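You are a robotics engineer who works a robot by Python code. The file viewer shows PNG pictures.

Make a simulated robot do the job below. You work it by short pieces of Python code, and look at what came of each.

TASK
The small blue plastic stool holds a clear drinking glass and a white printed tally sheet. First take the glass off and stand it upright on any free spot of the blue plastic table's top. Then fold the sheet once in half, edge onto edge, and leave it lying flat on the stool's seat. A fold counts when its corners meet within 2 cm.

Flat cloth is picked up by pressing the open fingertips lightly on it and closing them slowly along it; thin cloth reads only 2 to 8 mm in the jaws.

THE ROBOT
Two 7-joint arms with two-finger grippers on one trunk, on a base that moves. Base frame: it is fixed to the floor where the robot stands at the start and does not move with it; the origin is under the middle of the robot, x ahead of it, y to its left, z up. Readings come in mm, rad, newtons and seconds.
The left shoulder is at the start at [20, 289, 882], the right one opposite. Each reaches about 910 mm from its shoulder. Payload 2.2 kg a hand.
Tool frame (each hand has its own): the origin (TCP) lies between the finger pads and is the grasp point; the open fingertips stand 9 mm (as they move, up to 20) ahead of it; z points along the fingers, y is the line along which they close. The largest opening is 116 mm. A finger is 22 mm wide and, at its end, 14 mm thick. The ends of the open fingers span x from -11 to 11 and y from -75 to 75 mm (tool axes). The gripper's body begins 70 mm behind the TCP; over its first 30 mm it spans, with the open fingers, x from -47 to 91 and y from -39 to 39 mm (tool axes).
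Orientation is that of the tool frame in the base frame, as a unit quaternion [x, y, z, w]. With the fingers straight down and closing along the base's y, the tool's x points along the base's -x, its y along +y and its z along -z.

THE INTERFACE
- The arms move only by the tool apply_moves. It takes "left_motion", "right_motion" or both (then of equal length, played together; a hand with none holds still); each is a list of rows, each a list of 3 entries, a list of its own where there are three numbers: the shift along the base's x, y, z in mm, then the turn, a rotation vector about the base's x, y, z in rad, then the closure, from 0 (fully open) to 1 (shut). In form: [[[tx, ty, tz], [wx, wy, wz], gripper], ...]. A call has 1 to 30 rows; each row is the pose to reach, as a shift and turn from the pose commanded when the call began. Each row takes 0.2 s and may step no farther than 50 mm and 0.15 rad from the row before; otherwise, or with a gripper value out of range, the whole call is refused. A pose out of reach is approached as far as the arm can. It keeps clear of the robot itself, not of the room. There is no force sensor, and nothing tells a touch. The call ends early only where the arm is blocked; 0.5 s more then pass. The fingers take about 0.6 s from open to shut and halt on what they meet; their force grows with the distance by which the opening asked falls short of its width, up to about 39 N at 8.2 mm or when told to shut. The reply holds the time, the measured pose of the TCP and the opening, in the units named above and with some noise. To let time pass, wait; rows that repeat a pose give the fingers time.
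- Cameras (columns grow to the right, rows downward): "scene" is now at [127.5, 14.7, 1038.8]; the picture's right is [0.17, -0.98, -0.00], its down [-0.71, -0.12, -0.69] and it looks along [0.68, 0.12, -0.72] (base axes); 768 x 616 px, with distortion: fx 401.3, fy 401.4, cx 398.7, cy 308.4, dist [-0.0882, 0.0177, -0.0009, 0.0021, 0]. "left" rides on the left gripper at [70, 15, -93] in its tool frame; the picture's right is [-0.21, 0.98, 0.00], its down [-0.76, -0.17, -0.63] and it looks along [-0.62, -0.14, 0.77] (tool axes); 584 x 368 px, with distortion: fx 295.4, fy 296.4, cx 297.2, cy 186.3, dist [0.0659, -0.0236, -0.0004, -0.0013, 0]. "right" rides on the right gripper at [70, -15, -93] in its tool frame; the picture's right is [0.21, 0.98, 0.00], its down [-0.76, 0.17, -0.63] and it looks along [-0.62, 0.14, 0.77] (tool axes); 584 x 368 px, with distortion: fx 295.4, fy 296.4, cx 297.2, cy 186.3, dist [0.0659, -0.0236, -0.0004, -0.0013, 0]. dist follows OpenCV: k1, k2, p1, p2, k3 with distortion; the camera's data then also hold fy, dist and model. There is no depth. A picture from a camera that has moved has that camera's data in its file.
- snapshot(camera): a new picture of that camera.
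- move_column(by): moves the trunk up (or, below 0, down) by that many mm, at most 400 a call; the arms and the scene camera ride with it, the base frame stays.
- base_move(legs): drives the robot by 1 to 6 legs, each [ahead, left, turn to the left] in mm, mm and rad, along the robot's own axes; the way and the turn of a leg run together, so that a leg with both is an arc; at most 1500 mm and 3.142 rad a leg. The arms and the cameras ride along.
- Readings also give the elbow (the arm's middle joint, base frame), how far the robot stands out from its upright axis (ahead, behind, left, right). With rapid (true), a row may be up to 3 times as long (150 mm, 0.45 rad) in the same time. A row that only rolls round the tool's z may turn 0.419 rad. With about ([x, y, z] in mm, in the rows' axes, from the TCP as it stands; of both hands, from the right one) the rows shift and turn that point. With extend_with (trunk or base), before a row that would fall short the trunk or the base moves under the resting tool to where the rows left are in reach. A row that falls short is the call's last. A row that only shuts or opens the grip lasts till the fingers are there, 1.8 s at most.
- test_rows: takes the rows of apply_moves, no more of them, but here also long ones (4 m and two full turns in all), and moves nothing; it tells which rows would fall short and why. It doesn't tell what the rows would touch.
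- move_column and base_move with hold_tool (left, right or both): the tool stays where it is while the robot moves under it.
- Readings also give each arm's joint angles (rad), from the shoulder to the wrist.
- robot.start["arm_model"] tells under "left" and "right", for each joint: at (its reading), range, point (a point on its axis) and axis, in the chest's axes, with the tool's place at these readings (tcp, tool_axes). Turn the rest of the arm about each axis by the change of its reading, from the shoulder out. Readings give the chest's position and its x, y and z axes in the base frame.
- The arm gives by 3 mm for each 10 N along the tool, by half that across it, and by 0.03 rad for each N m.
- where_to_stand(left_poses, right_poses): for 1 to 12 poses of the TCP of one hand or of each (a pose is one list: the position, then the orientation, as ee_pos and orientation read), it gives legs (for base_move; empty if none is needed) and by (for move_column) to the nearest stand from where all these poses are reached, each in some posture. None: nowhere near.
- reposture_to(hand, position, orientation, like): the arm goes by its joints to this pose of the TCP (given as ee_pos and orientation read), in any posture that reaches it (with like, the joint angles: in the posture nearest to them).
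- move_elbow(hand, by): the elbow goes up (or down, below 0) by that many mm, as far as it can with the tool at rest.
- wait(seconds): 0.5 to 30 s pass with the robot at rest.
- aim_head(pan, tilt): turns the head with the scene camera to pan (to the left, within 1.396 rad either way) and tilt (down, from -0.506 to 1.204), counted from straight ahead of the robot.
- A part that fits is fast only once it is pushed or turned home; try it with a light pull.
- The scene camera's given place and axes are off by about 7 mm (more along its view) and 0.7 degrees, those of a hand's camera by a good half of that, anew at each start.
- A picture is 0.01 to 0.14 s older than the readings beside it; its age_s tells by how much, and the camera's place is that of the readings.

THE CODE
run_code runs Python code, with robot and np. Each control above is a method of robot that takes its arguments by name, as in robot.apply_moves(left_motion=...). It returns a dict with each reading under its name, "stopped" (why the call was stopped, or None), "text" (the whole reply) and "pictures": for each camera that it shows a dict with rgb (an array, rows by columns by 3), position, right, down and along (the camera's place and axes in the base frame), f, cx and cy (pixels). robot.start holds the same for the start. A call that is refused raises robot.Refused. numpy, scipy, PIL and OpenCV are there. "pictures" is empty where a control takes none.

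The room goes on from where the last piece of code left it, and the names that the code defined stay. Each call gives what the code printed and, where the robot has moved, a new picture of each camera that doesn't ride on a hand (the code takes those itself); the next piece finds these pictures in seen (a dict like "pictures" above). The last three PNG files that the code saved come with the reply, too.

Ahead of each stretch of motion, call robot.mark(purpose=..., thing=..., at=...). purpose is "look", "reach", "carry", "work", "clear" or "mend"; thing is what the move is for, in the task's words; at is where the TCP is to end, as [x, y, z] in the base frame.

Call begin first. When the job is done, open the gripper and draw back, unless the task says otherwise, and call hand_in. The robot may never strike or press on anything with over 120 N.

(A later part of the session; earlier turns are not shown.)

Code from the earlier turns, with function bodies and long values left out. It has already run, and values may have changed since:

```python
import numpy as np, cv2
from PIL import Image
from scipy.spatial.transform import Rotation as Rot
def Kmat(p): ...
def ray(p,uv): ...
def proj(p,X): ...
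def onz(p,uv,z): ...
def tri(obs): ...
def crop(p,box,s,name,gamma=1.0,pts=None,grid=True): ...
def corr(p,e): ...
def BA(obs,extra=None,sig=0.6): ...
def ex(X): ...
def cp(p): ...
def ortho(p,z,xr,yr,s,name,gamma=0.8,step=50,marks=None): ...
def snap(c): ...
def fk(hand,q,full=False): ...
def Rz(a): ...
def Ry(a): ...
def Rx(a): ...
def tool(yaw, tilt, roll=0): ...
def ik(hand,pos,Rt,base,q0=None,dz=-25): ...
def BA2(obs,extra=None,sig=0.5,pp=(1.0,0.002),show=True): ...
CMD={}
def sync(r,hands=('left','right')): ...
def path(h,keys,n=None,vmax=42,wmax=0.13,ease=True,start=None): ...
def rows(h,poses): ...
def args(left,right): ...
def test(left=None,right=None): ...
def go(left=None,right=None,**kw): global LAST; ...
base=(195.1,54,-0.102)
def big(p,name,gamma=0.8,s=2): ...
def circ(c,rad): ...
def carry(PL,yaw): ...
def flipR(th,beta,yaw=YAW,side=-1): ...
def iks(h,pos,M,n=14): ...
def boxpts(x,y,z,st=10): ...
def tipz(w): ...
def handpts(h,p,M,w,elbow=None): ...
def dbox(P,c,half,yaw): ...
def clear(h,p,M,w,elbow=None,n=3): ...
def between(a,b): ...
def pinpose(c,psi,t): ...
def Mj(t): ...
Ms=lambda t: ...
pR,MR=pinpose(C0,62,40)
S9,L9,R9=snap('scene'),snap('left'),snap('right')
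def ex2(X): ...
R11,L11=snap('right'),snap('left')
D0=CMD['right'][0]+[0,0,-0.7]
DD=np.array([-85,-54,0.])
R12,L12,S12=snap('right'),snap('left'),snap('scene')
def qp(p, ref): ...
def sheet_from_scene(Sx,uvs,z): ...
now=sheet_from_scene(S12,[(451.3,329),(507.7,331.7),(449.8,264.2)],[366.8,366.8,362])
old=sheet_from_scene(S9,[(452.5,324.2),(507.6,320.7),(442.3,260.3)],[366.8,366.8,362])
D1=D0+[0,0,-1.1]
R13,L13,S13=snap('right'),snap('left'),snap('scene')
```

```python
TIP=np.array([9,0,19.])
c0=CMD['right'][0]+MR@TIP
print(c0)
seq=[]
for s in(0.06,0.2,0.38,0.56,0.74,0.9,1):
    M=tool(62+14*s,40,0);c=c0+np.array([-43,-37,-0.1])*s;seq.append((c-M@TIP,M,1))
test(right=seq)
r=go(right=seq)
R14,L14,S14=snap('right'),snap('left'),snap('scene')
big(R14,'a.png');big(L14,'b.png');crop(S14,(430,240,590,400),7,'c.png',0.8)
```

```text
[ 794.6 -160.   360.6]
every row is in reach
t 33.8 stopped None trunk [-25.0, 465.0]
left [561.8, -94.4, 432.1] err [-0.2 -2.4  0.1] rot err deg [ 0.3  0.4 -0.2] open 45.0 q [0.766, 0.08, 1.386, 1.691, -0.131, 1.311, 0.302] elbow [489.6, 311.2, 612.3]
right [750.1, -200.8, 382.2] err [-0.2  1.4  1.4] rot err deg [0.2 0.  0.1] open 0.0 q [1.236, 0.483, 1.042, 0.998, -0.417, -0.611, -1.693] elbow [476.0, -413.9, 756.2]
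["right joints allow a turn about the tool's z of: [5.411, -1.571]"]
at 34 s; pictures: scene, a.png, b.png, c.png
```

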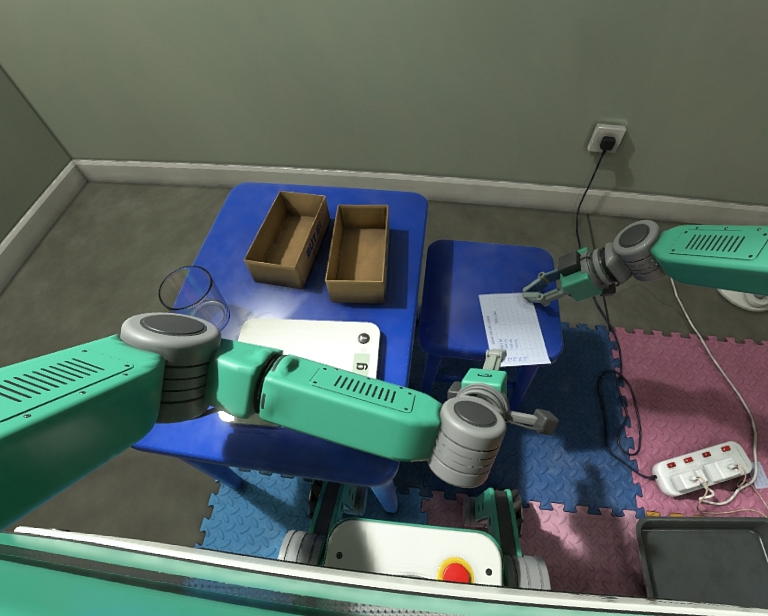

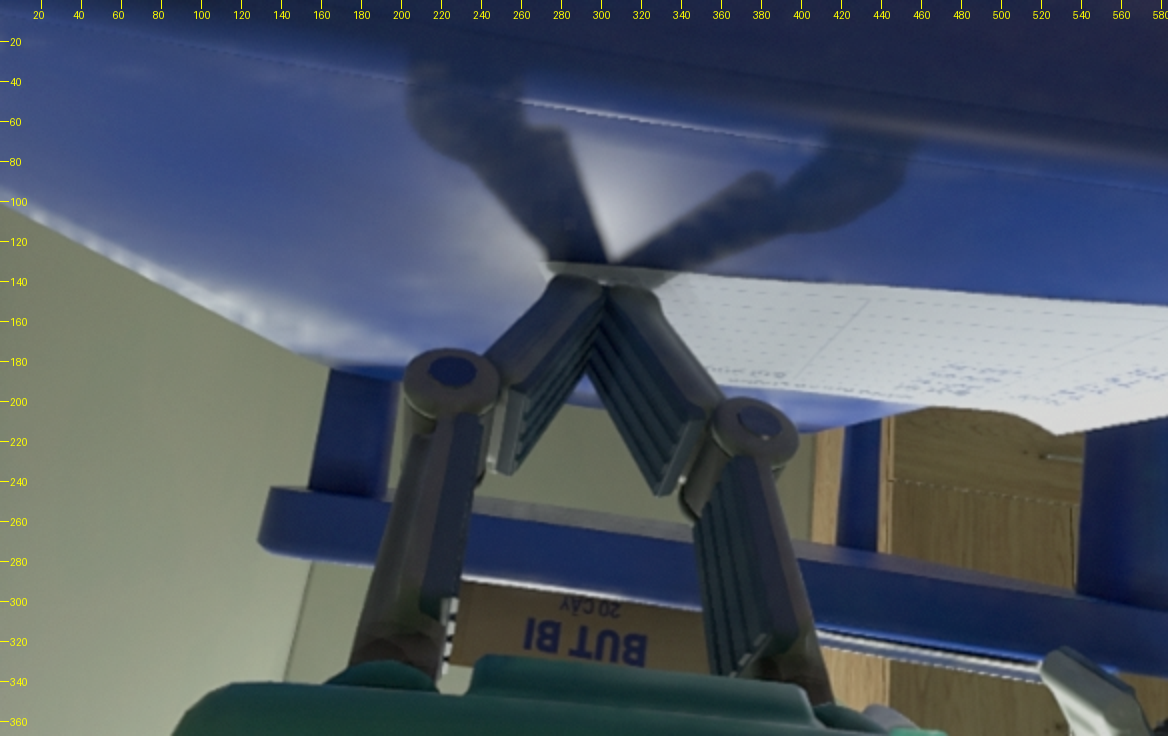

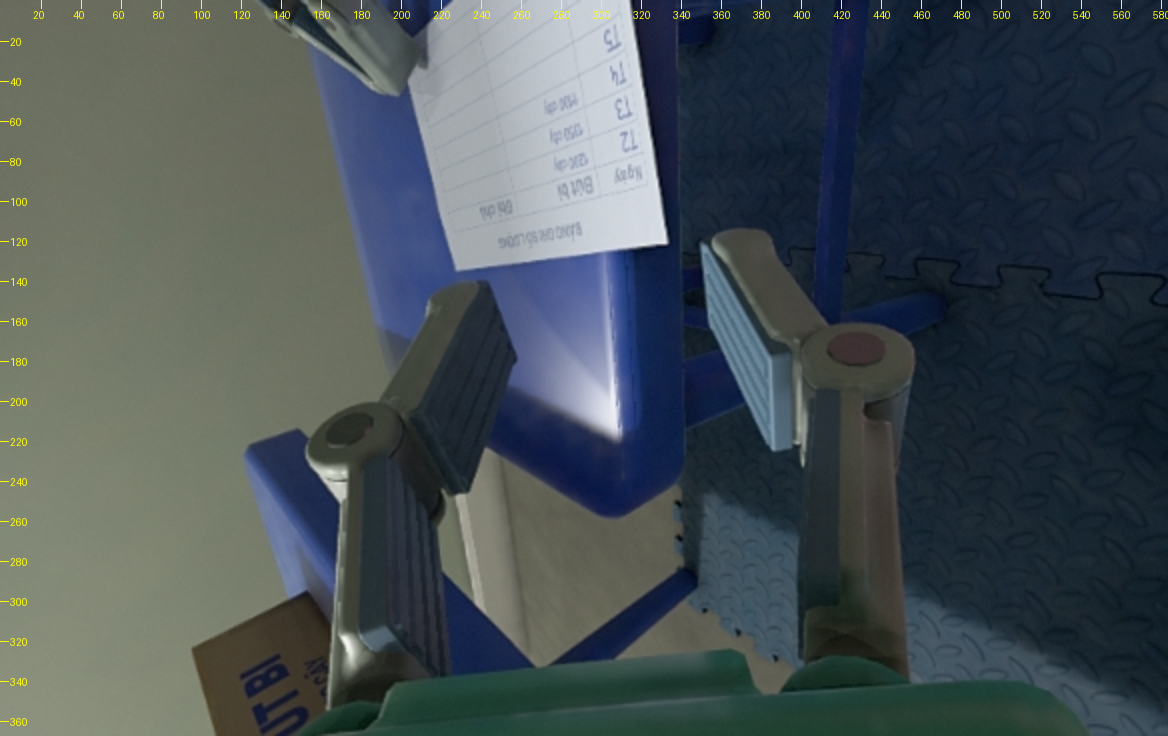

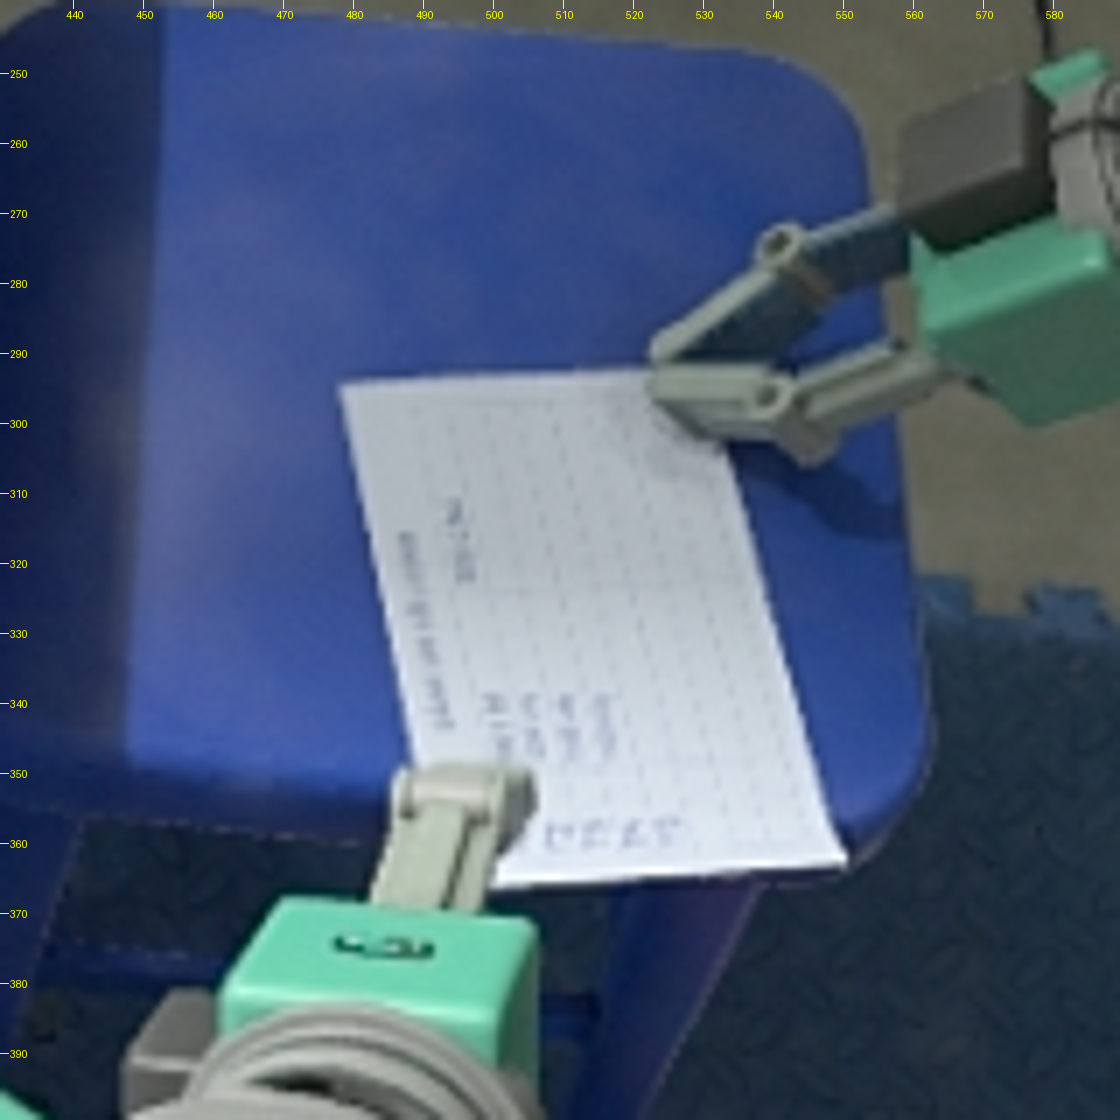

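```python
NLn,e=tri([(cp(L14),(333.3,121.3)),(cp(R14),(527,217))]);print('NL',NLn,e)
FLn,e=tri([(cp(L14),(227,134.7)),(cp(S14),(477.8,294.5))]);print('FL',FLn,e,onz(cp(S14),(477.8,294.5),362))
NRn=onz(cp(S14),(550.5,363),367);print('NR',NRn,onz(cp(S14),(500,366.6),367))
print('FR',onz(cp(R14),(268.5,130.7),362))
print(np.linalg.norm(NLn-FLn),np.linalg.norm(NLn-NRn),np.degrees(np.arctan2(*(FLn-NLn)[[1,0]])),np.degrees(np.arctan2(*(NLn-NRn)[[1,0]]))-90)
# seat front edge
for uv in[(460,352),(480,353.5)]: print(onz(cp(S14),uv,358))
crop(R14,(400,170,584,240),6,'a.png',0.8)
ML=Rot.from_quat(r['left_orientation']).as_matrix()
for uv in[(243,140.5),(257.5,179),(351,121),(354.5,160)]:
    o,d=ray(cp(L14),uv);o=ML.T@(o-r['left_ee_pos']);d=ML.T@d
    print(uv,[ (o+d*(y-o[1])/d[1]).round(1).tolist() for y in ([-22.5] if uv[0]<300 else [22.5])],[(o+d*(x-o[0])/d[0]).round(1).tolist() for x in(10,-10)])
```

```text
NL [ 604.3 -106.3  365.7] [array([-2.4,  1.9]), array([ 2.8, -1.7])]
FL [763.  -99.4 360.1] [array([-0.3, -0.4]), array([-0.2,  0.1])] [761.9 -99.4 362. ]
NR [ 610.  -212.4  367. ] [ 604.4 -121.2  367. ]
FR [ 767.7 -201.8  362. ]
158.97338452026364 106.28359239424597 2.478939645349496 3.090391011394672
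[638.2 -54.5 358. ]
[634.8 -90.6 358. ]
(243, 140.5) [[11.8, -22.5, 16.9]] [[10.0, -23.7, 20.4], [-10.0, -36.2, 57.6]]
(257.5, 179) [[-9.9, -22.5, 16.8]] [[10.0, -13.3, -10.5], [-10.0, -22.5, 16.9]]
(351, 121) [[26.9, 22.5, -11.7]] [[10.0, 25.1, 19.7], [-10.0, 28.1, 56.7]]
(354.5, 160) [[10.3, 22.5, -9.3]] [[10.0, 22.5, -8.9], [-10.0, 24.7, 19.0]]
at 34 s; pictures: a.png
```

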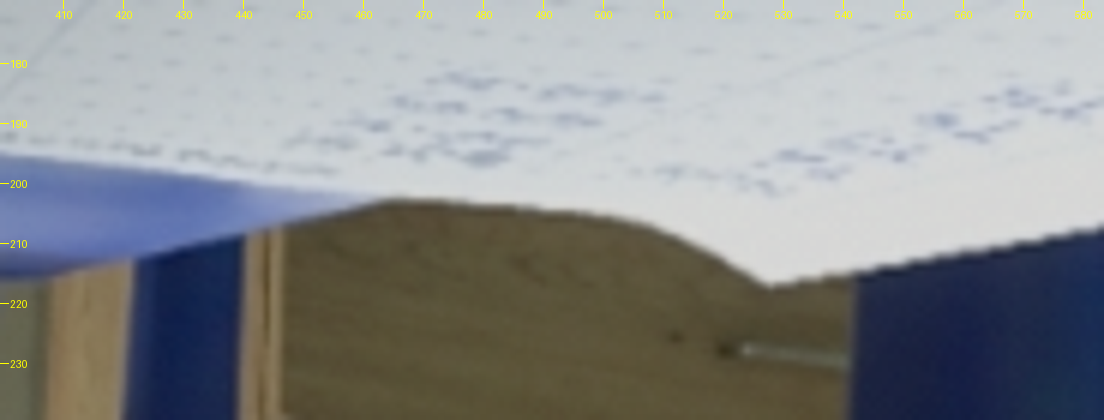

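```python
SY=2.8;U=np.array([np.cos(np.radians(SY)),np.sin(np.radians(SY)),0]);V=np.array([-U[1],U[0],0]);Z=np.array([0,0,1.])
NL0=np.array([604.0,-106.6,362.0])
def sp(s,v,z): return NL0+s*U-v*V+z*Z      # v: from the left edge inward
BETA=-23;VG=21
def FR_(th): return flipR(th,BETA,SY)
def gclos(w): return 1-w/114.0
def near_tip_pose(s,z,th,w):   # pose which puts the near (lower) pad's tip at (s,z)
    M=FR_(th);return (sp(s,VG,z)-M@np.array([0,w/2,18.5]),M,gclos(w) if w>0 else 1.)
off=np.array(r['left_ee_pos'])-CMD['left'][0];print(off)
plan=[near_tip_pose(-22,-8,45,30),near_tip_pose(18,-11,45,30),near_tip_pose(20,12,45,24),near_tip_pose(24,28,45,0),near_tip_pose(44,58,70,0),near_tip_pose(60,70,90,0),near_tip_pose(72,75,102,0),near_tip_pose(100,62,95,28),near_tip_pose(122,45,88,28),near_tip_pose(139,3,80,28)]
q=np.array(r['left_joint angles'])
for p,M,gg in plan:
    q,e,el=ik('left',p,M,base,q);w=114*(1-gg)
    print(p,round(e,1),q.round(2).tolist(),el,clear('left',p,M,w,el,3),between((p,M,w),(CMD['right'][0],CMD['right'][1],0))[0])
test(plan)
```

```text
[-0.2 -2.4  0.1]
[ 581.3 -121.5  376.6] 0.0 [0.76, -0.01, 1.39, 1.49, -0.12, 1.23, 0.3] [482.3 278.7 590. ] [(19, 'fore', 'scale'), (23, 'fore', 'table'), (24, 'fing', 'seat')] (130, 'fing', 'fing')
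[ 621.2 -119.5  373.6] 0.0 [0.79, -0.01, 1.42, 1.42, -0.07, 1.14, 0.28] [493.  279.6 599.9] [(3, 'fing', 'seat'), (17, 'fore', 'scale'), (23, 'fore', 'table')] (98, 'fing', 'fing')
[ 621.1 -119.6  394.5] 0.0 [0.82, 0.0, 1.43, 1.48, -0.05, 1.18, 0.26] [500.  283.  606.1] [(9, 'fing', 'seat'), (31, 'fore', 'scale'), (41, 'fore', 'table')] (98, 'fing', 'fing')
[ 616.6 -119.8  402. ] 0.0 [0.82, 0.01, 1.44, 1.51, -0.04, 1.21, 0.25] [501.2 283.9 607.2] [(17, 'fing', 'seat'), (36, 'fore', 'scale'), (47, 'fore', 'table')] (108, 'fing', 'fing')
[ 642.8 -118.5  436. ] 0.0 [0.91, 0.04, 1.67, 1.48, 0.56, 1.16, -0.01] [527.8 293.  636.1] [(45, 'fing', 'seat'), (73, 'body', 'table'), (76, 'fore', 'glass')] (90, 'fing', 'body')
[ 664.6 -117.4  449. ] 0.0 [0.93, -0.01, 1.86, 1.25, 0.99, 1.22, -0.29] [533.1 275.9 647.6] [(61, 'fing', 'seat'), (69, 'body', 'table'), (87, 'fore', 'glass')] (79, 'fing', 'body')
[ 680.1 -116.7  453.7] 0.0 [0.95, -0.08, 1.97, 1.02, 1.19, 1.3, -0.46] [534.9 250.5 659.8] [(63, 'body', 'table'), (64, 'fing', 'seat'), (81, 'fore', 'box1')] (75, 'fing', 'body')
[ 720.  -114.7  439.7] 0.0 [0.98, -0.11, 1.95, 0.9, 1.13, 1.21, -0.54] [537.5 239.7 669.1] [(50, 'fing', 'seat'), (55, 'body', 'table'), (77, 'fore', 'box1')] (69, 'fing', 'fing')
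[ 739.9 -113.7  424.5] 0.0 [0.98, -0.11, 1.91, 0.88, 1.05, 1.11, -0.55] [535.8 238.6 666.9] [(36, 'fing', 'seat'), (49, 'body', 'table'), (67, 'fore', 'box1')] (59, 'cam', 'body')
[ 754.3 -113.   384.2] 0.0 [0.94, -0.14, 1.85, 0.8, 0.94, 0.95, -0.57] [525.  231.1 655. ] [(-8, 'fing', 'seat'), (35, 'body', 'table'), (40, 'fore', 'box1')] (31, 'cam', 'body')
every row is in reach
at 34 s; pictures: scene
```

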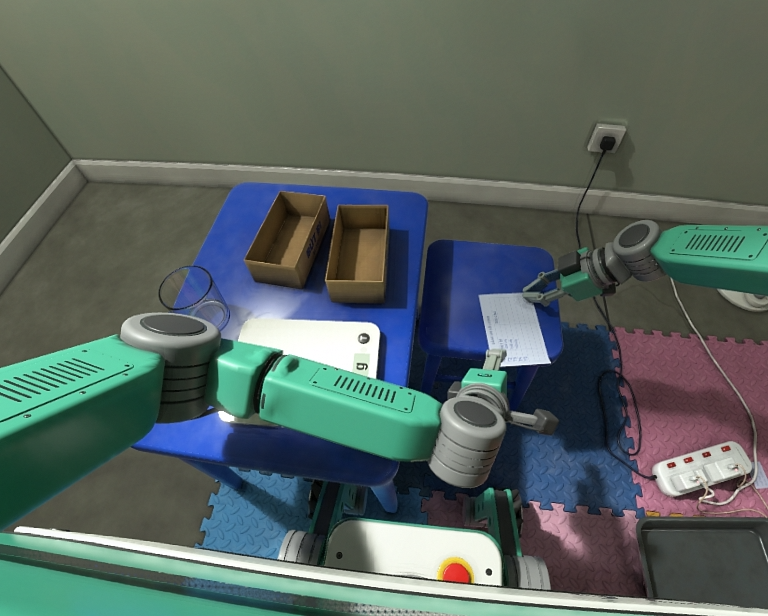

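```python
robot.mark(purpose='reach',thing='white printed tally sheet',at=plan[1][0].round().tolist())
r=robot.move_elbow(hand='left',by=110)
print(r['text'])
a0=near_tip_pose(-14,-11,45,32)
pl=path('left',[(a0[0]+[-8,2,14],a0[1],a0[2]),a0],n=5)
r=go(pl)
R15,L15,S15=snap('right'),snap('left'),snap('scene')
big(R15,'a.png');big(L15,'b.png')
```

```text
time: 35.0
left_ee_pos: [561.4, -93.8, 432.3]
left_orientation: [-0.6, 0.681, -0.398, 0.135]
left_opening: 45.0
left_joint angles: [1.143, -0.075, 0.983, 1.693, 0.113, 1.318, 0.759]
left_elbow: [553.6, 255.7, 716.3]
right_ee_pos: [750.0, -201.1, 382.1]
right_orientation: [-0.579, 0.74, 0.212, 0.27]
right_opening: 0.0
right_joint angles: [1.237, 0.483, 1.04, 0.998, -0.417, -0.611, -1.691]
right_elbow: [474.6, -412.0, 754.7]
trunk travel left (down, up): [-25.0, 465.0]
robot x, y, heading: [195.8, 52.5, -0.097]
stands out: [618.0, 310.0, 351.0, 516.0]
chest position: [194.6, 51.8, 890.9]
chest axes: [[0.9948, -0.1017, -0.0038], [0.1017, 0.9948, 0.002], [0.0035, -0.0024, 1.0]]
head pan, tilt: [0.099, 0.998]
t 36.3 stopped None trunk [-25.0, 465.0]
left [589.2, -120.9, 374.7] err [-0.8  0.2  0.3] rot err deg [ 0.5  0.1 -0.1] open 31.0 q [1.051, -0.166, 0.953, 1.382, 0.113, 1.152, 0.74] elbow [527.4, 221.5, 686.9]
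right [750.0, -201.1, 382.1] err [-0.3  1.1  1.3] rot err deg [ 0.2 -0.   0.2] open 0.0 q [1.237, 0.483, 1.038, 1.0, -0.419, -0.609, -1.689] elbow [474.6, -412.0, 754.7]
["left joints allow a turn about the tool's z of: [1.047, -3.491]"]
at 36 s; pictures: scene, a.png, b.png
```

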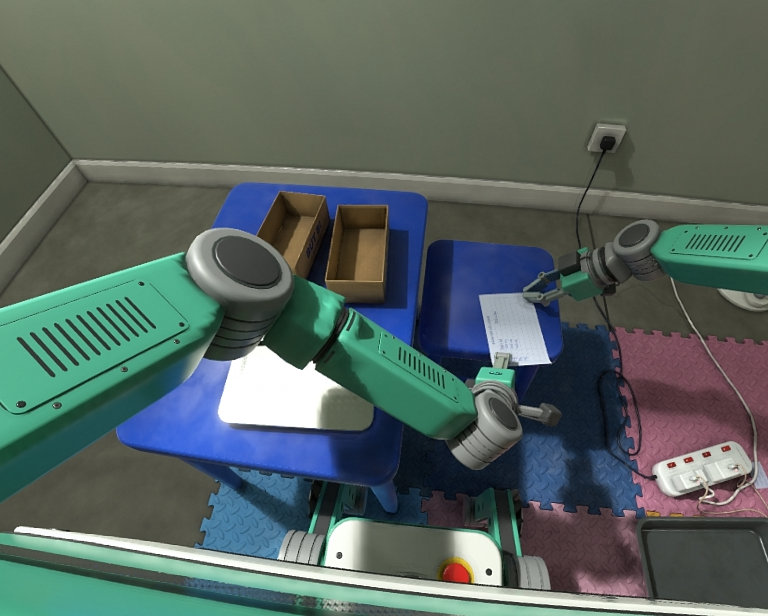

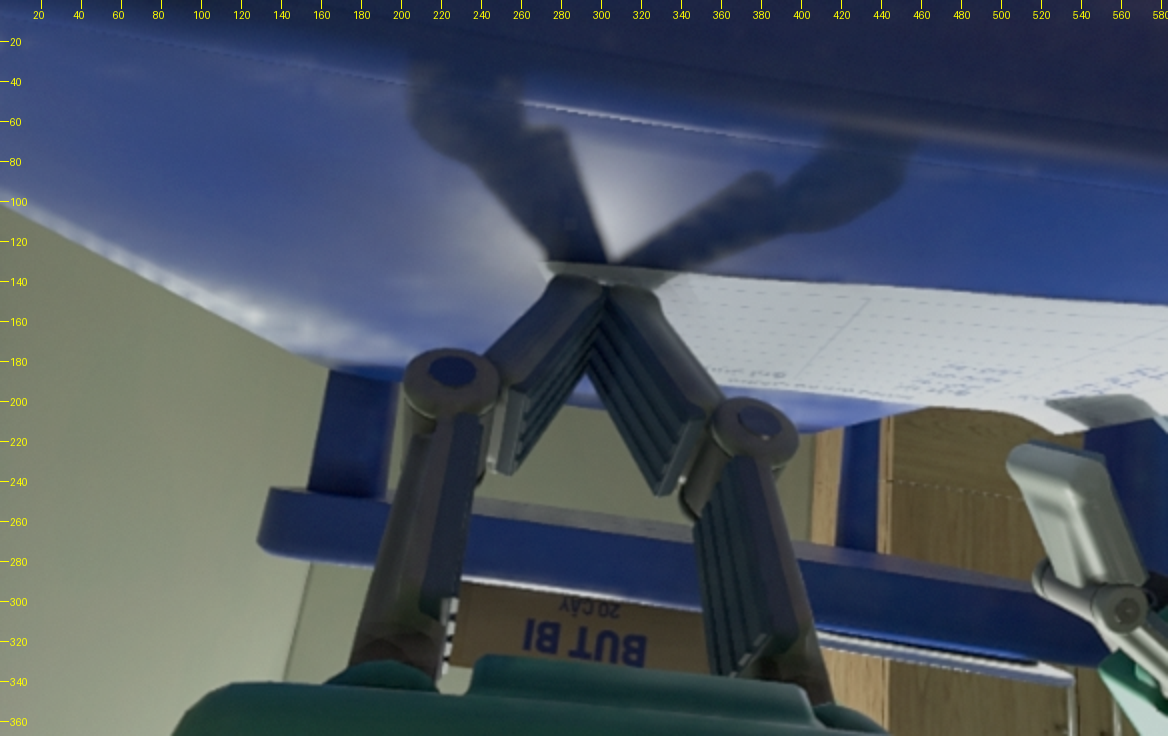

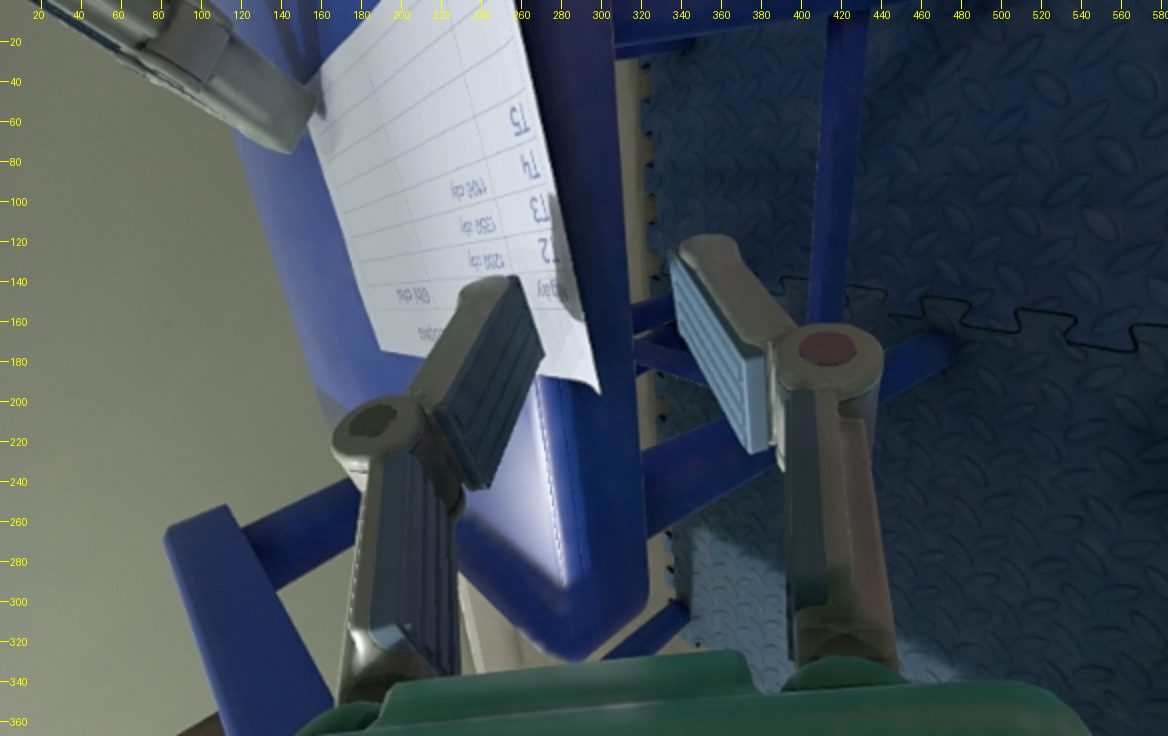

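```python
print(tri([(cp(L15),(299.7,196.3)),(cp(R15),(527,216.7))]),tri([(cp(L15),(299.7,196.3)),(cp(L14),(333.3,121.3))]))
a1=near_tip_pose(18,-10,45,32)
r=go(path('left',[a1],n=4))
R16,L16=snap('right'),snap('left')
crop(R16,(400,120,584,368),4,'a.png',0.8);crop(L16,(180,60,420,290),4,'b.png',0.7)
```

```text
(array([ 604.2, -105.3,  365.8]), [array([-1.6,  1.2]), array([ 1. , -1.1])]) (array([ 599.3, -107.7,  368.5]), [array([0.1, 0. ]), array([-0., -0.])])
t 37.6 stopped None trunk [-25.0, 465.0]
left [622.5, -119.4, 376.2] err [0.6 0.1 0.8] rot err deg [ 0.4  0.3 -0.3] open 31.0 q [1.075, -0.157, 0.963, 1.328, 0.136, 1.075, 0.719] elbow [534.1, 225.4, 694.4]
right [750.0, -201.2, 382.1] err [-0.3  1.   1.3] rot err deg [ 0.2 -0.   0.2] open 0.0 q [1.237, 0.483, 1.038, 1.0, -0.419, -0.609, -1.689] elbow [474.6, -412.0, 754.7]
["left joints allow a turn about the tool's z of: [1.047, -3.491]"]
at 38 s; pictures: scene, a.png, b.png
```

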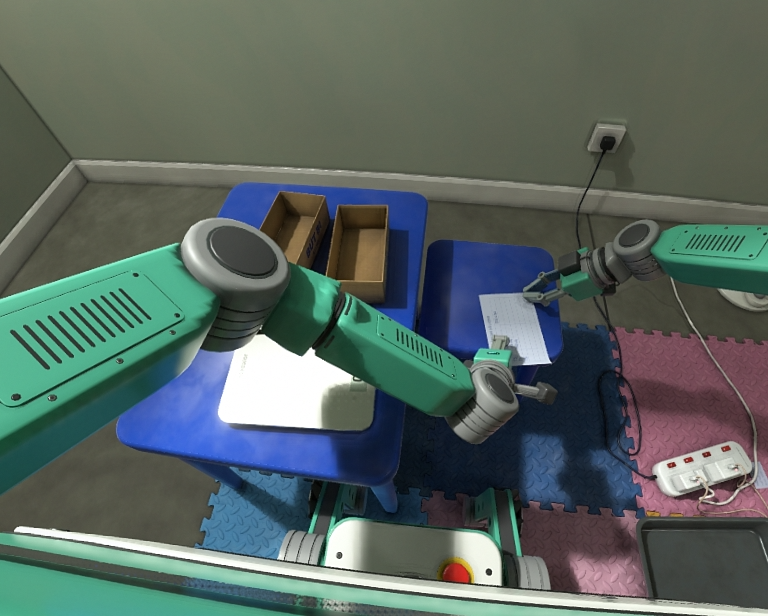

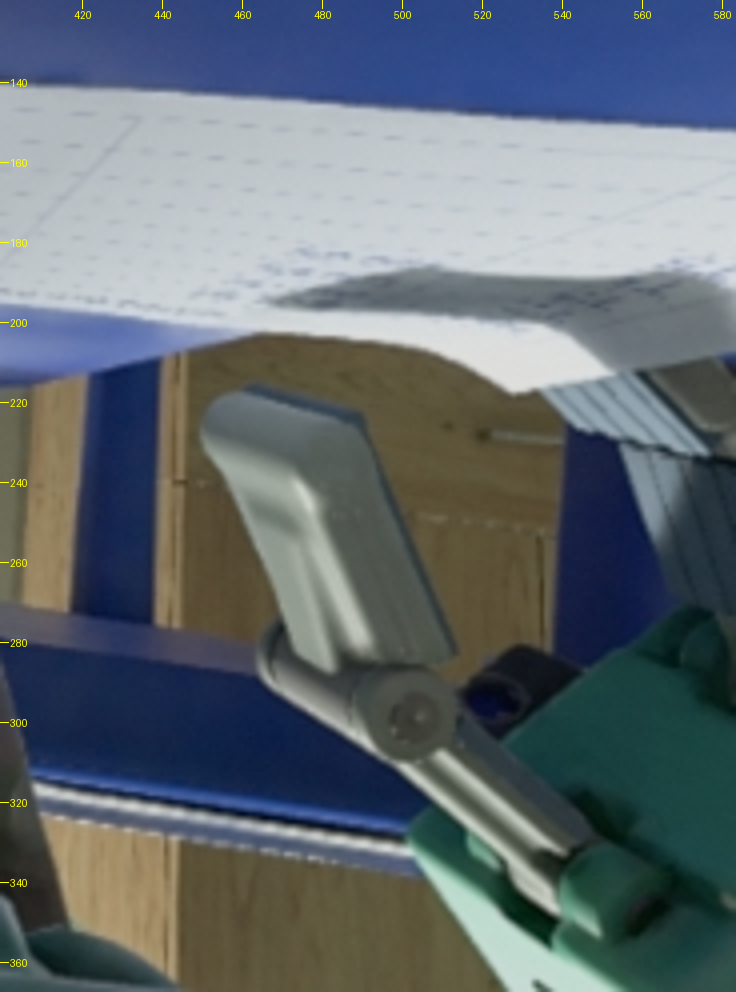

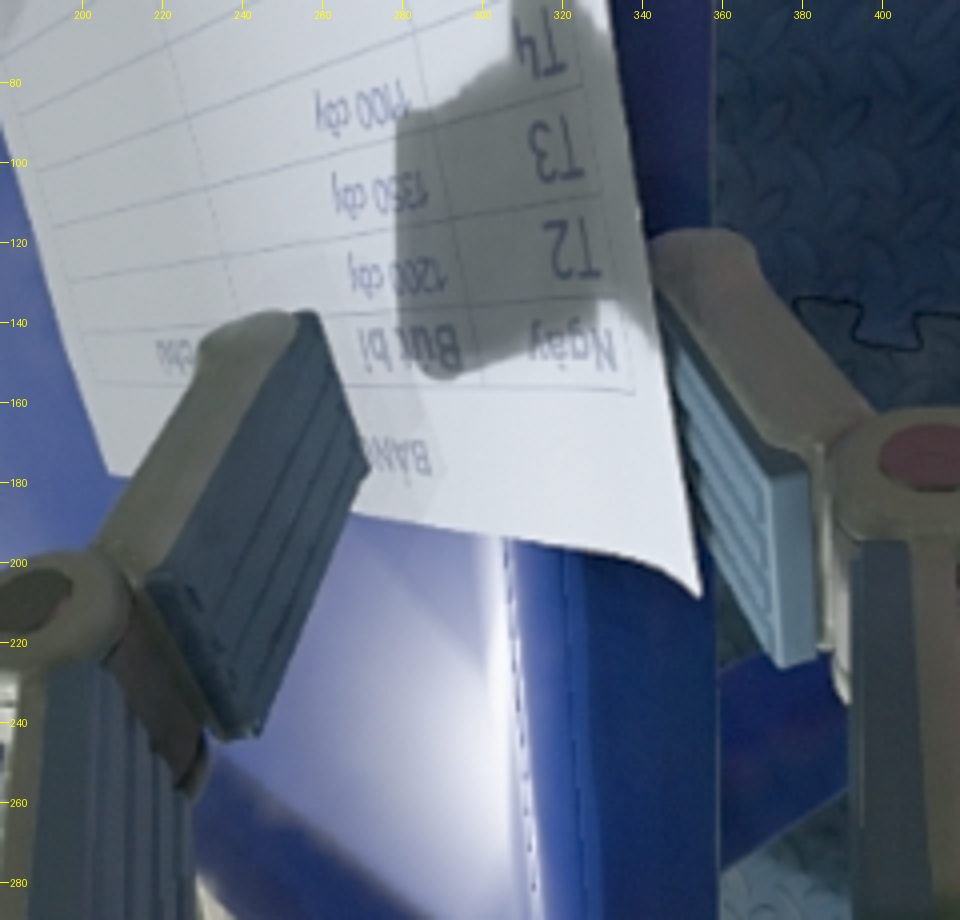

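```python
robot.mark(purpose='work',thing='white printed tally sheet',at=[754,-113,386])
seq=[near_tip_pose(18.3,-3,45,30),near_tip_pose(19,6,45,24),near_tip_pose(20.5,14,45,16),near_tip_pose(22,21,45,8),near_tip_pose(23,25,45,0),near_tip_pose(23,25,45,0)]
r=go(seq)
R17,L17,S17=snap('right'),snap('left'),snap('scene')
def up(p,box,s,name,gamma=0.8):
    a=p['rgb'];im=Image.fromarray((255*(a/255.)**gamma).astype(np.uint8)).crop(box);im.resize((im.width*s,im.height*s),Image.BICUBIC).rotate(180).save(name)
crop(R17,(250,100,584,368),4,'a.png',0.8);big(L17,'b.png',0.7);crop(S17,(430,240,590,400),6,'c.png',0.8)
```

```text
t 39.3 stopped None trunk [-25.0, 465.0]
left [615.2, -121.7, 398.2] err [-0.4 -1.9 -0.8] rot err deg [ 0.7  0.3 -0.4] open 1.0 q [1.119, -0.145, 0.981, 1.412, 0.168, 1.126, 0.705] elbow [542.8, 230.8, 712.4]
right [749.7, -201.1, 382.1] err [-0.6  1.1  1.3] rot err deg [0.2 0.2 0.2] open 0.0 q [1.237, 0.483, 1.038, 1.0, -0.419, -0.611, -1.689] elbow [474.6, -412.0, 754.7]
["left joints allow a turn about the tool's z of: [1.222, -3.491]"]
at 40 s; pictures: scene, a.png, b.png, c.png
```

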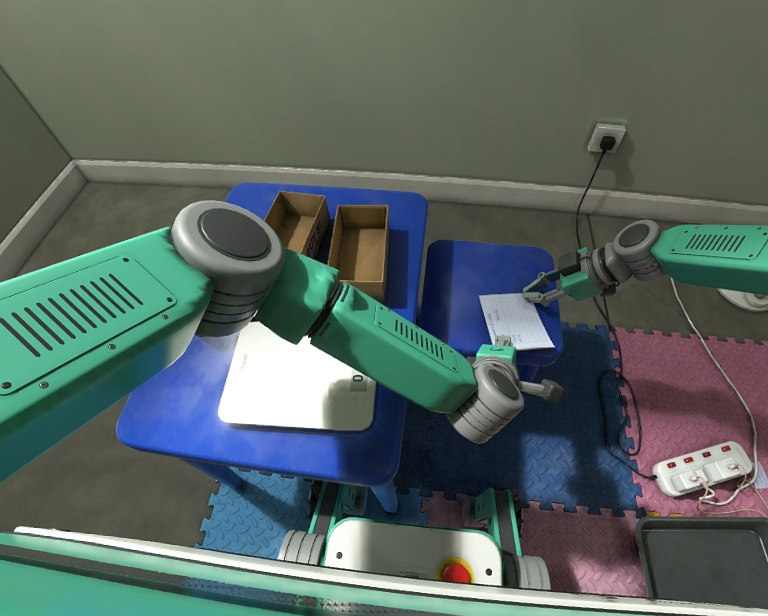

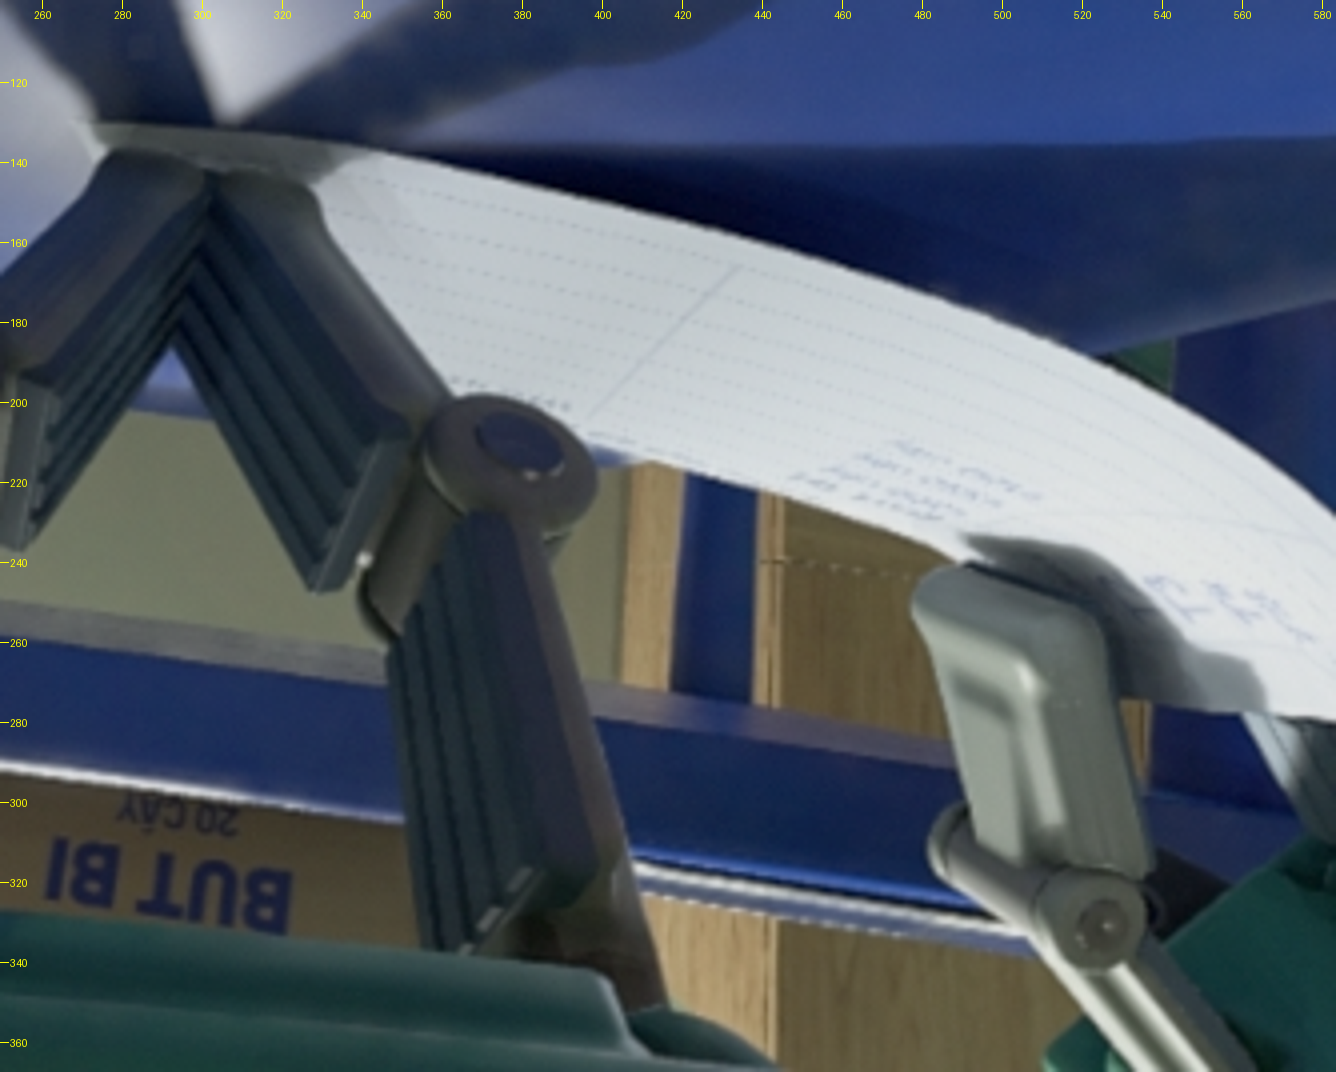

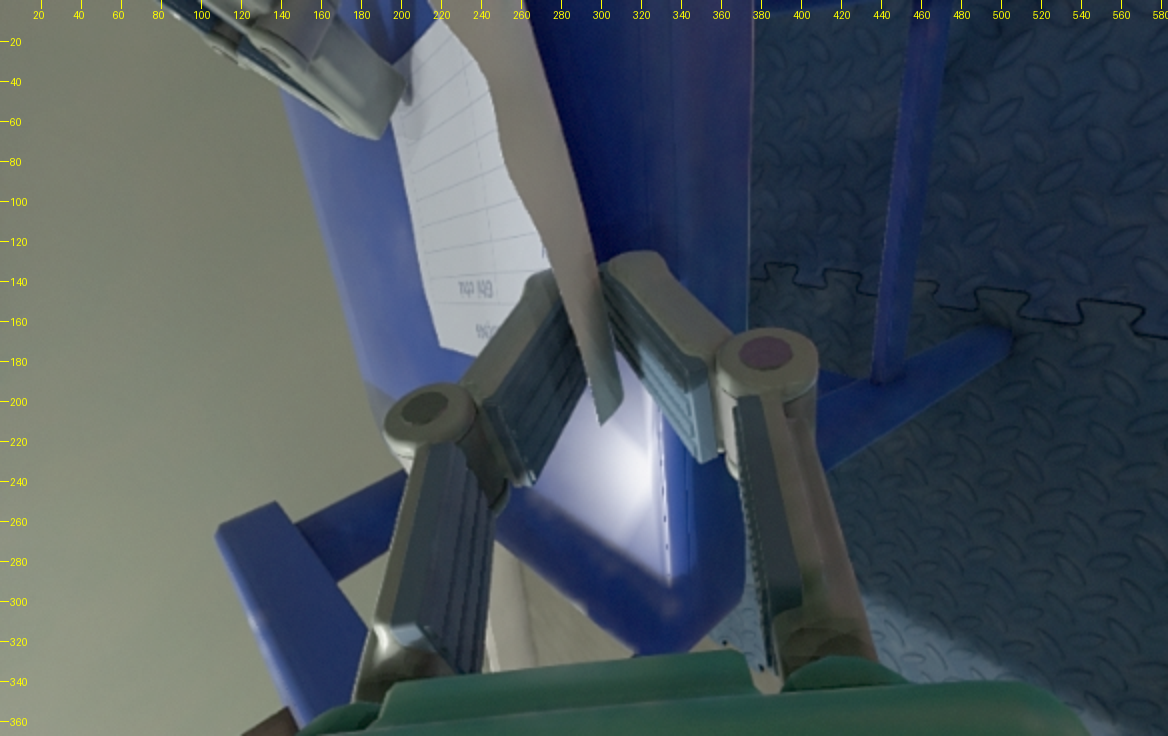

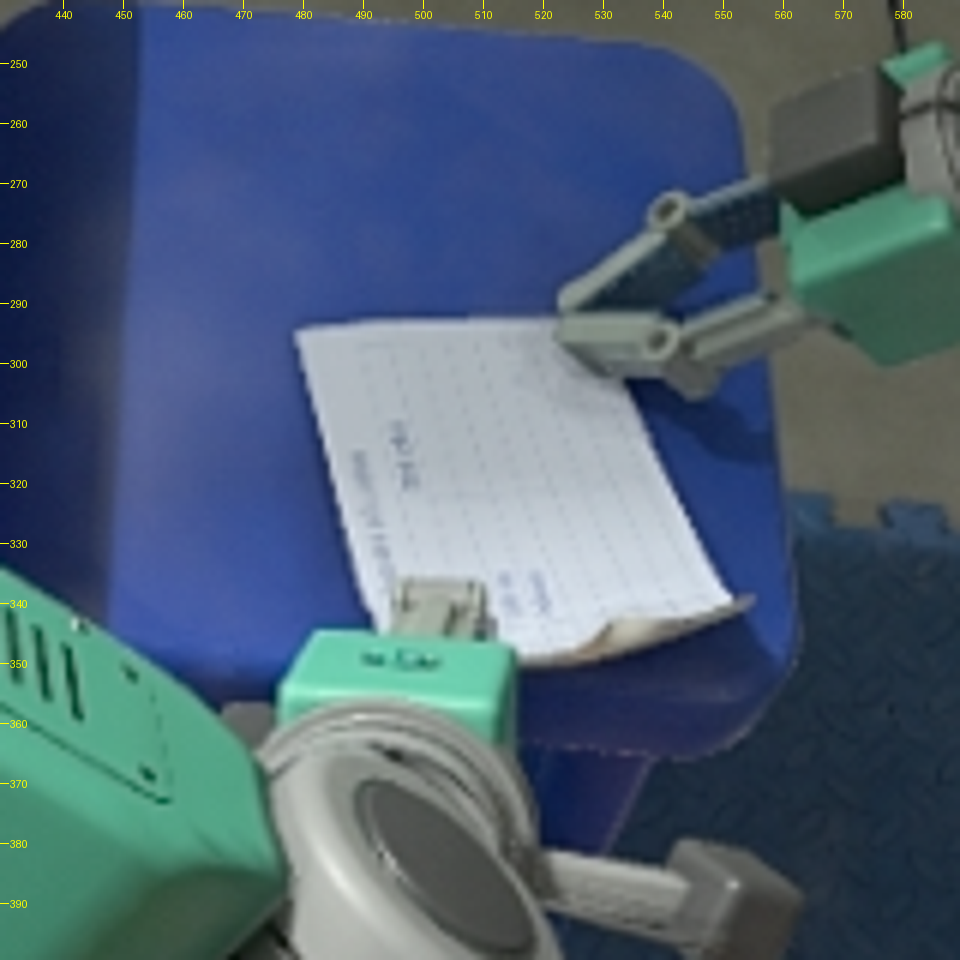

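```python
seq=path('left',[near_tip_pose(32,41,57,0),near_tip_pose(46,56,73,0)],n=6)
test(seq)
r=go(seq)
R18,L18,S18=snap('right'),snap('left'),snap('scene')
crop(R18,(250,100,584,368),4,'a.png',0.8);big(L18,'b.png',0.7);crop(S18,(430,240,590,400),6,'c.png',0.8)
```

```text
every row is in reach
t 45.6 stopped None trunk [-25.0, 465.0]
left [645.6, -120.5, 434.0] err [-0.  -2.1 -0.3] rot err deg [ 0.5 -0.  -0.4] open 1.1 q [1.279, -0.049, 1.131, 1.381, 0.873, 0.791, 0.335] elbow [577.4, 254.8, 764.5]
right [749.8, -201.2, 382.2] err [-0.5  1.   1.4] rot err deg [0.2 0.2 0.2] open 0.0 q [1.237, 0.483, 1.038, 1.0, -0.417, -0.611, -1.689] elbow [474.6, -412.0, 754.7]
["left joints allow a turn about the tool's z of: [4.014, -3.665]"]
at 46 s; pictures: scene, a.png, b.png, c.png
```

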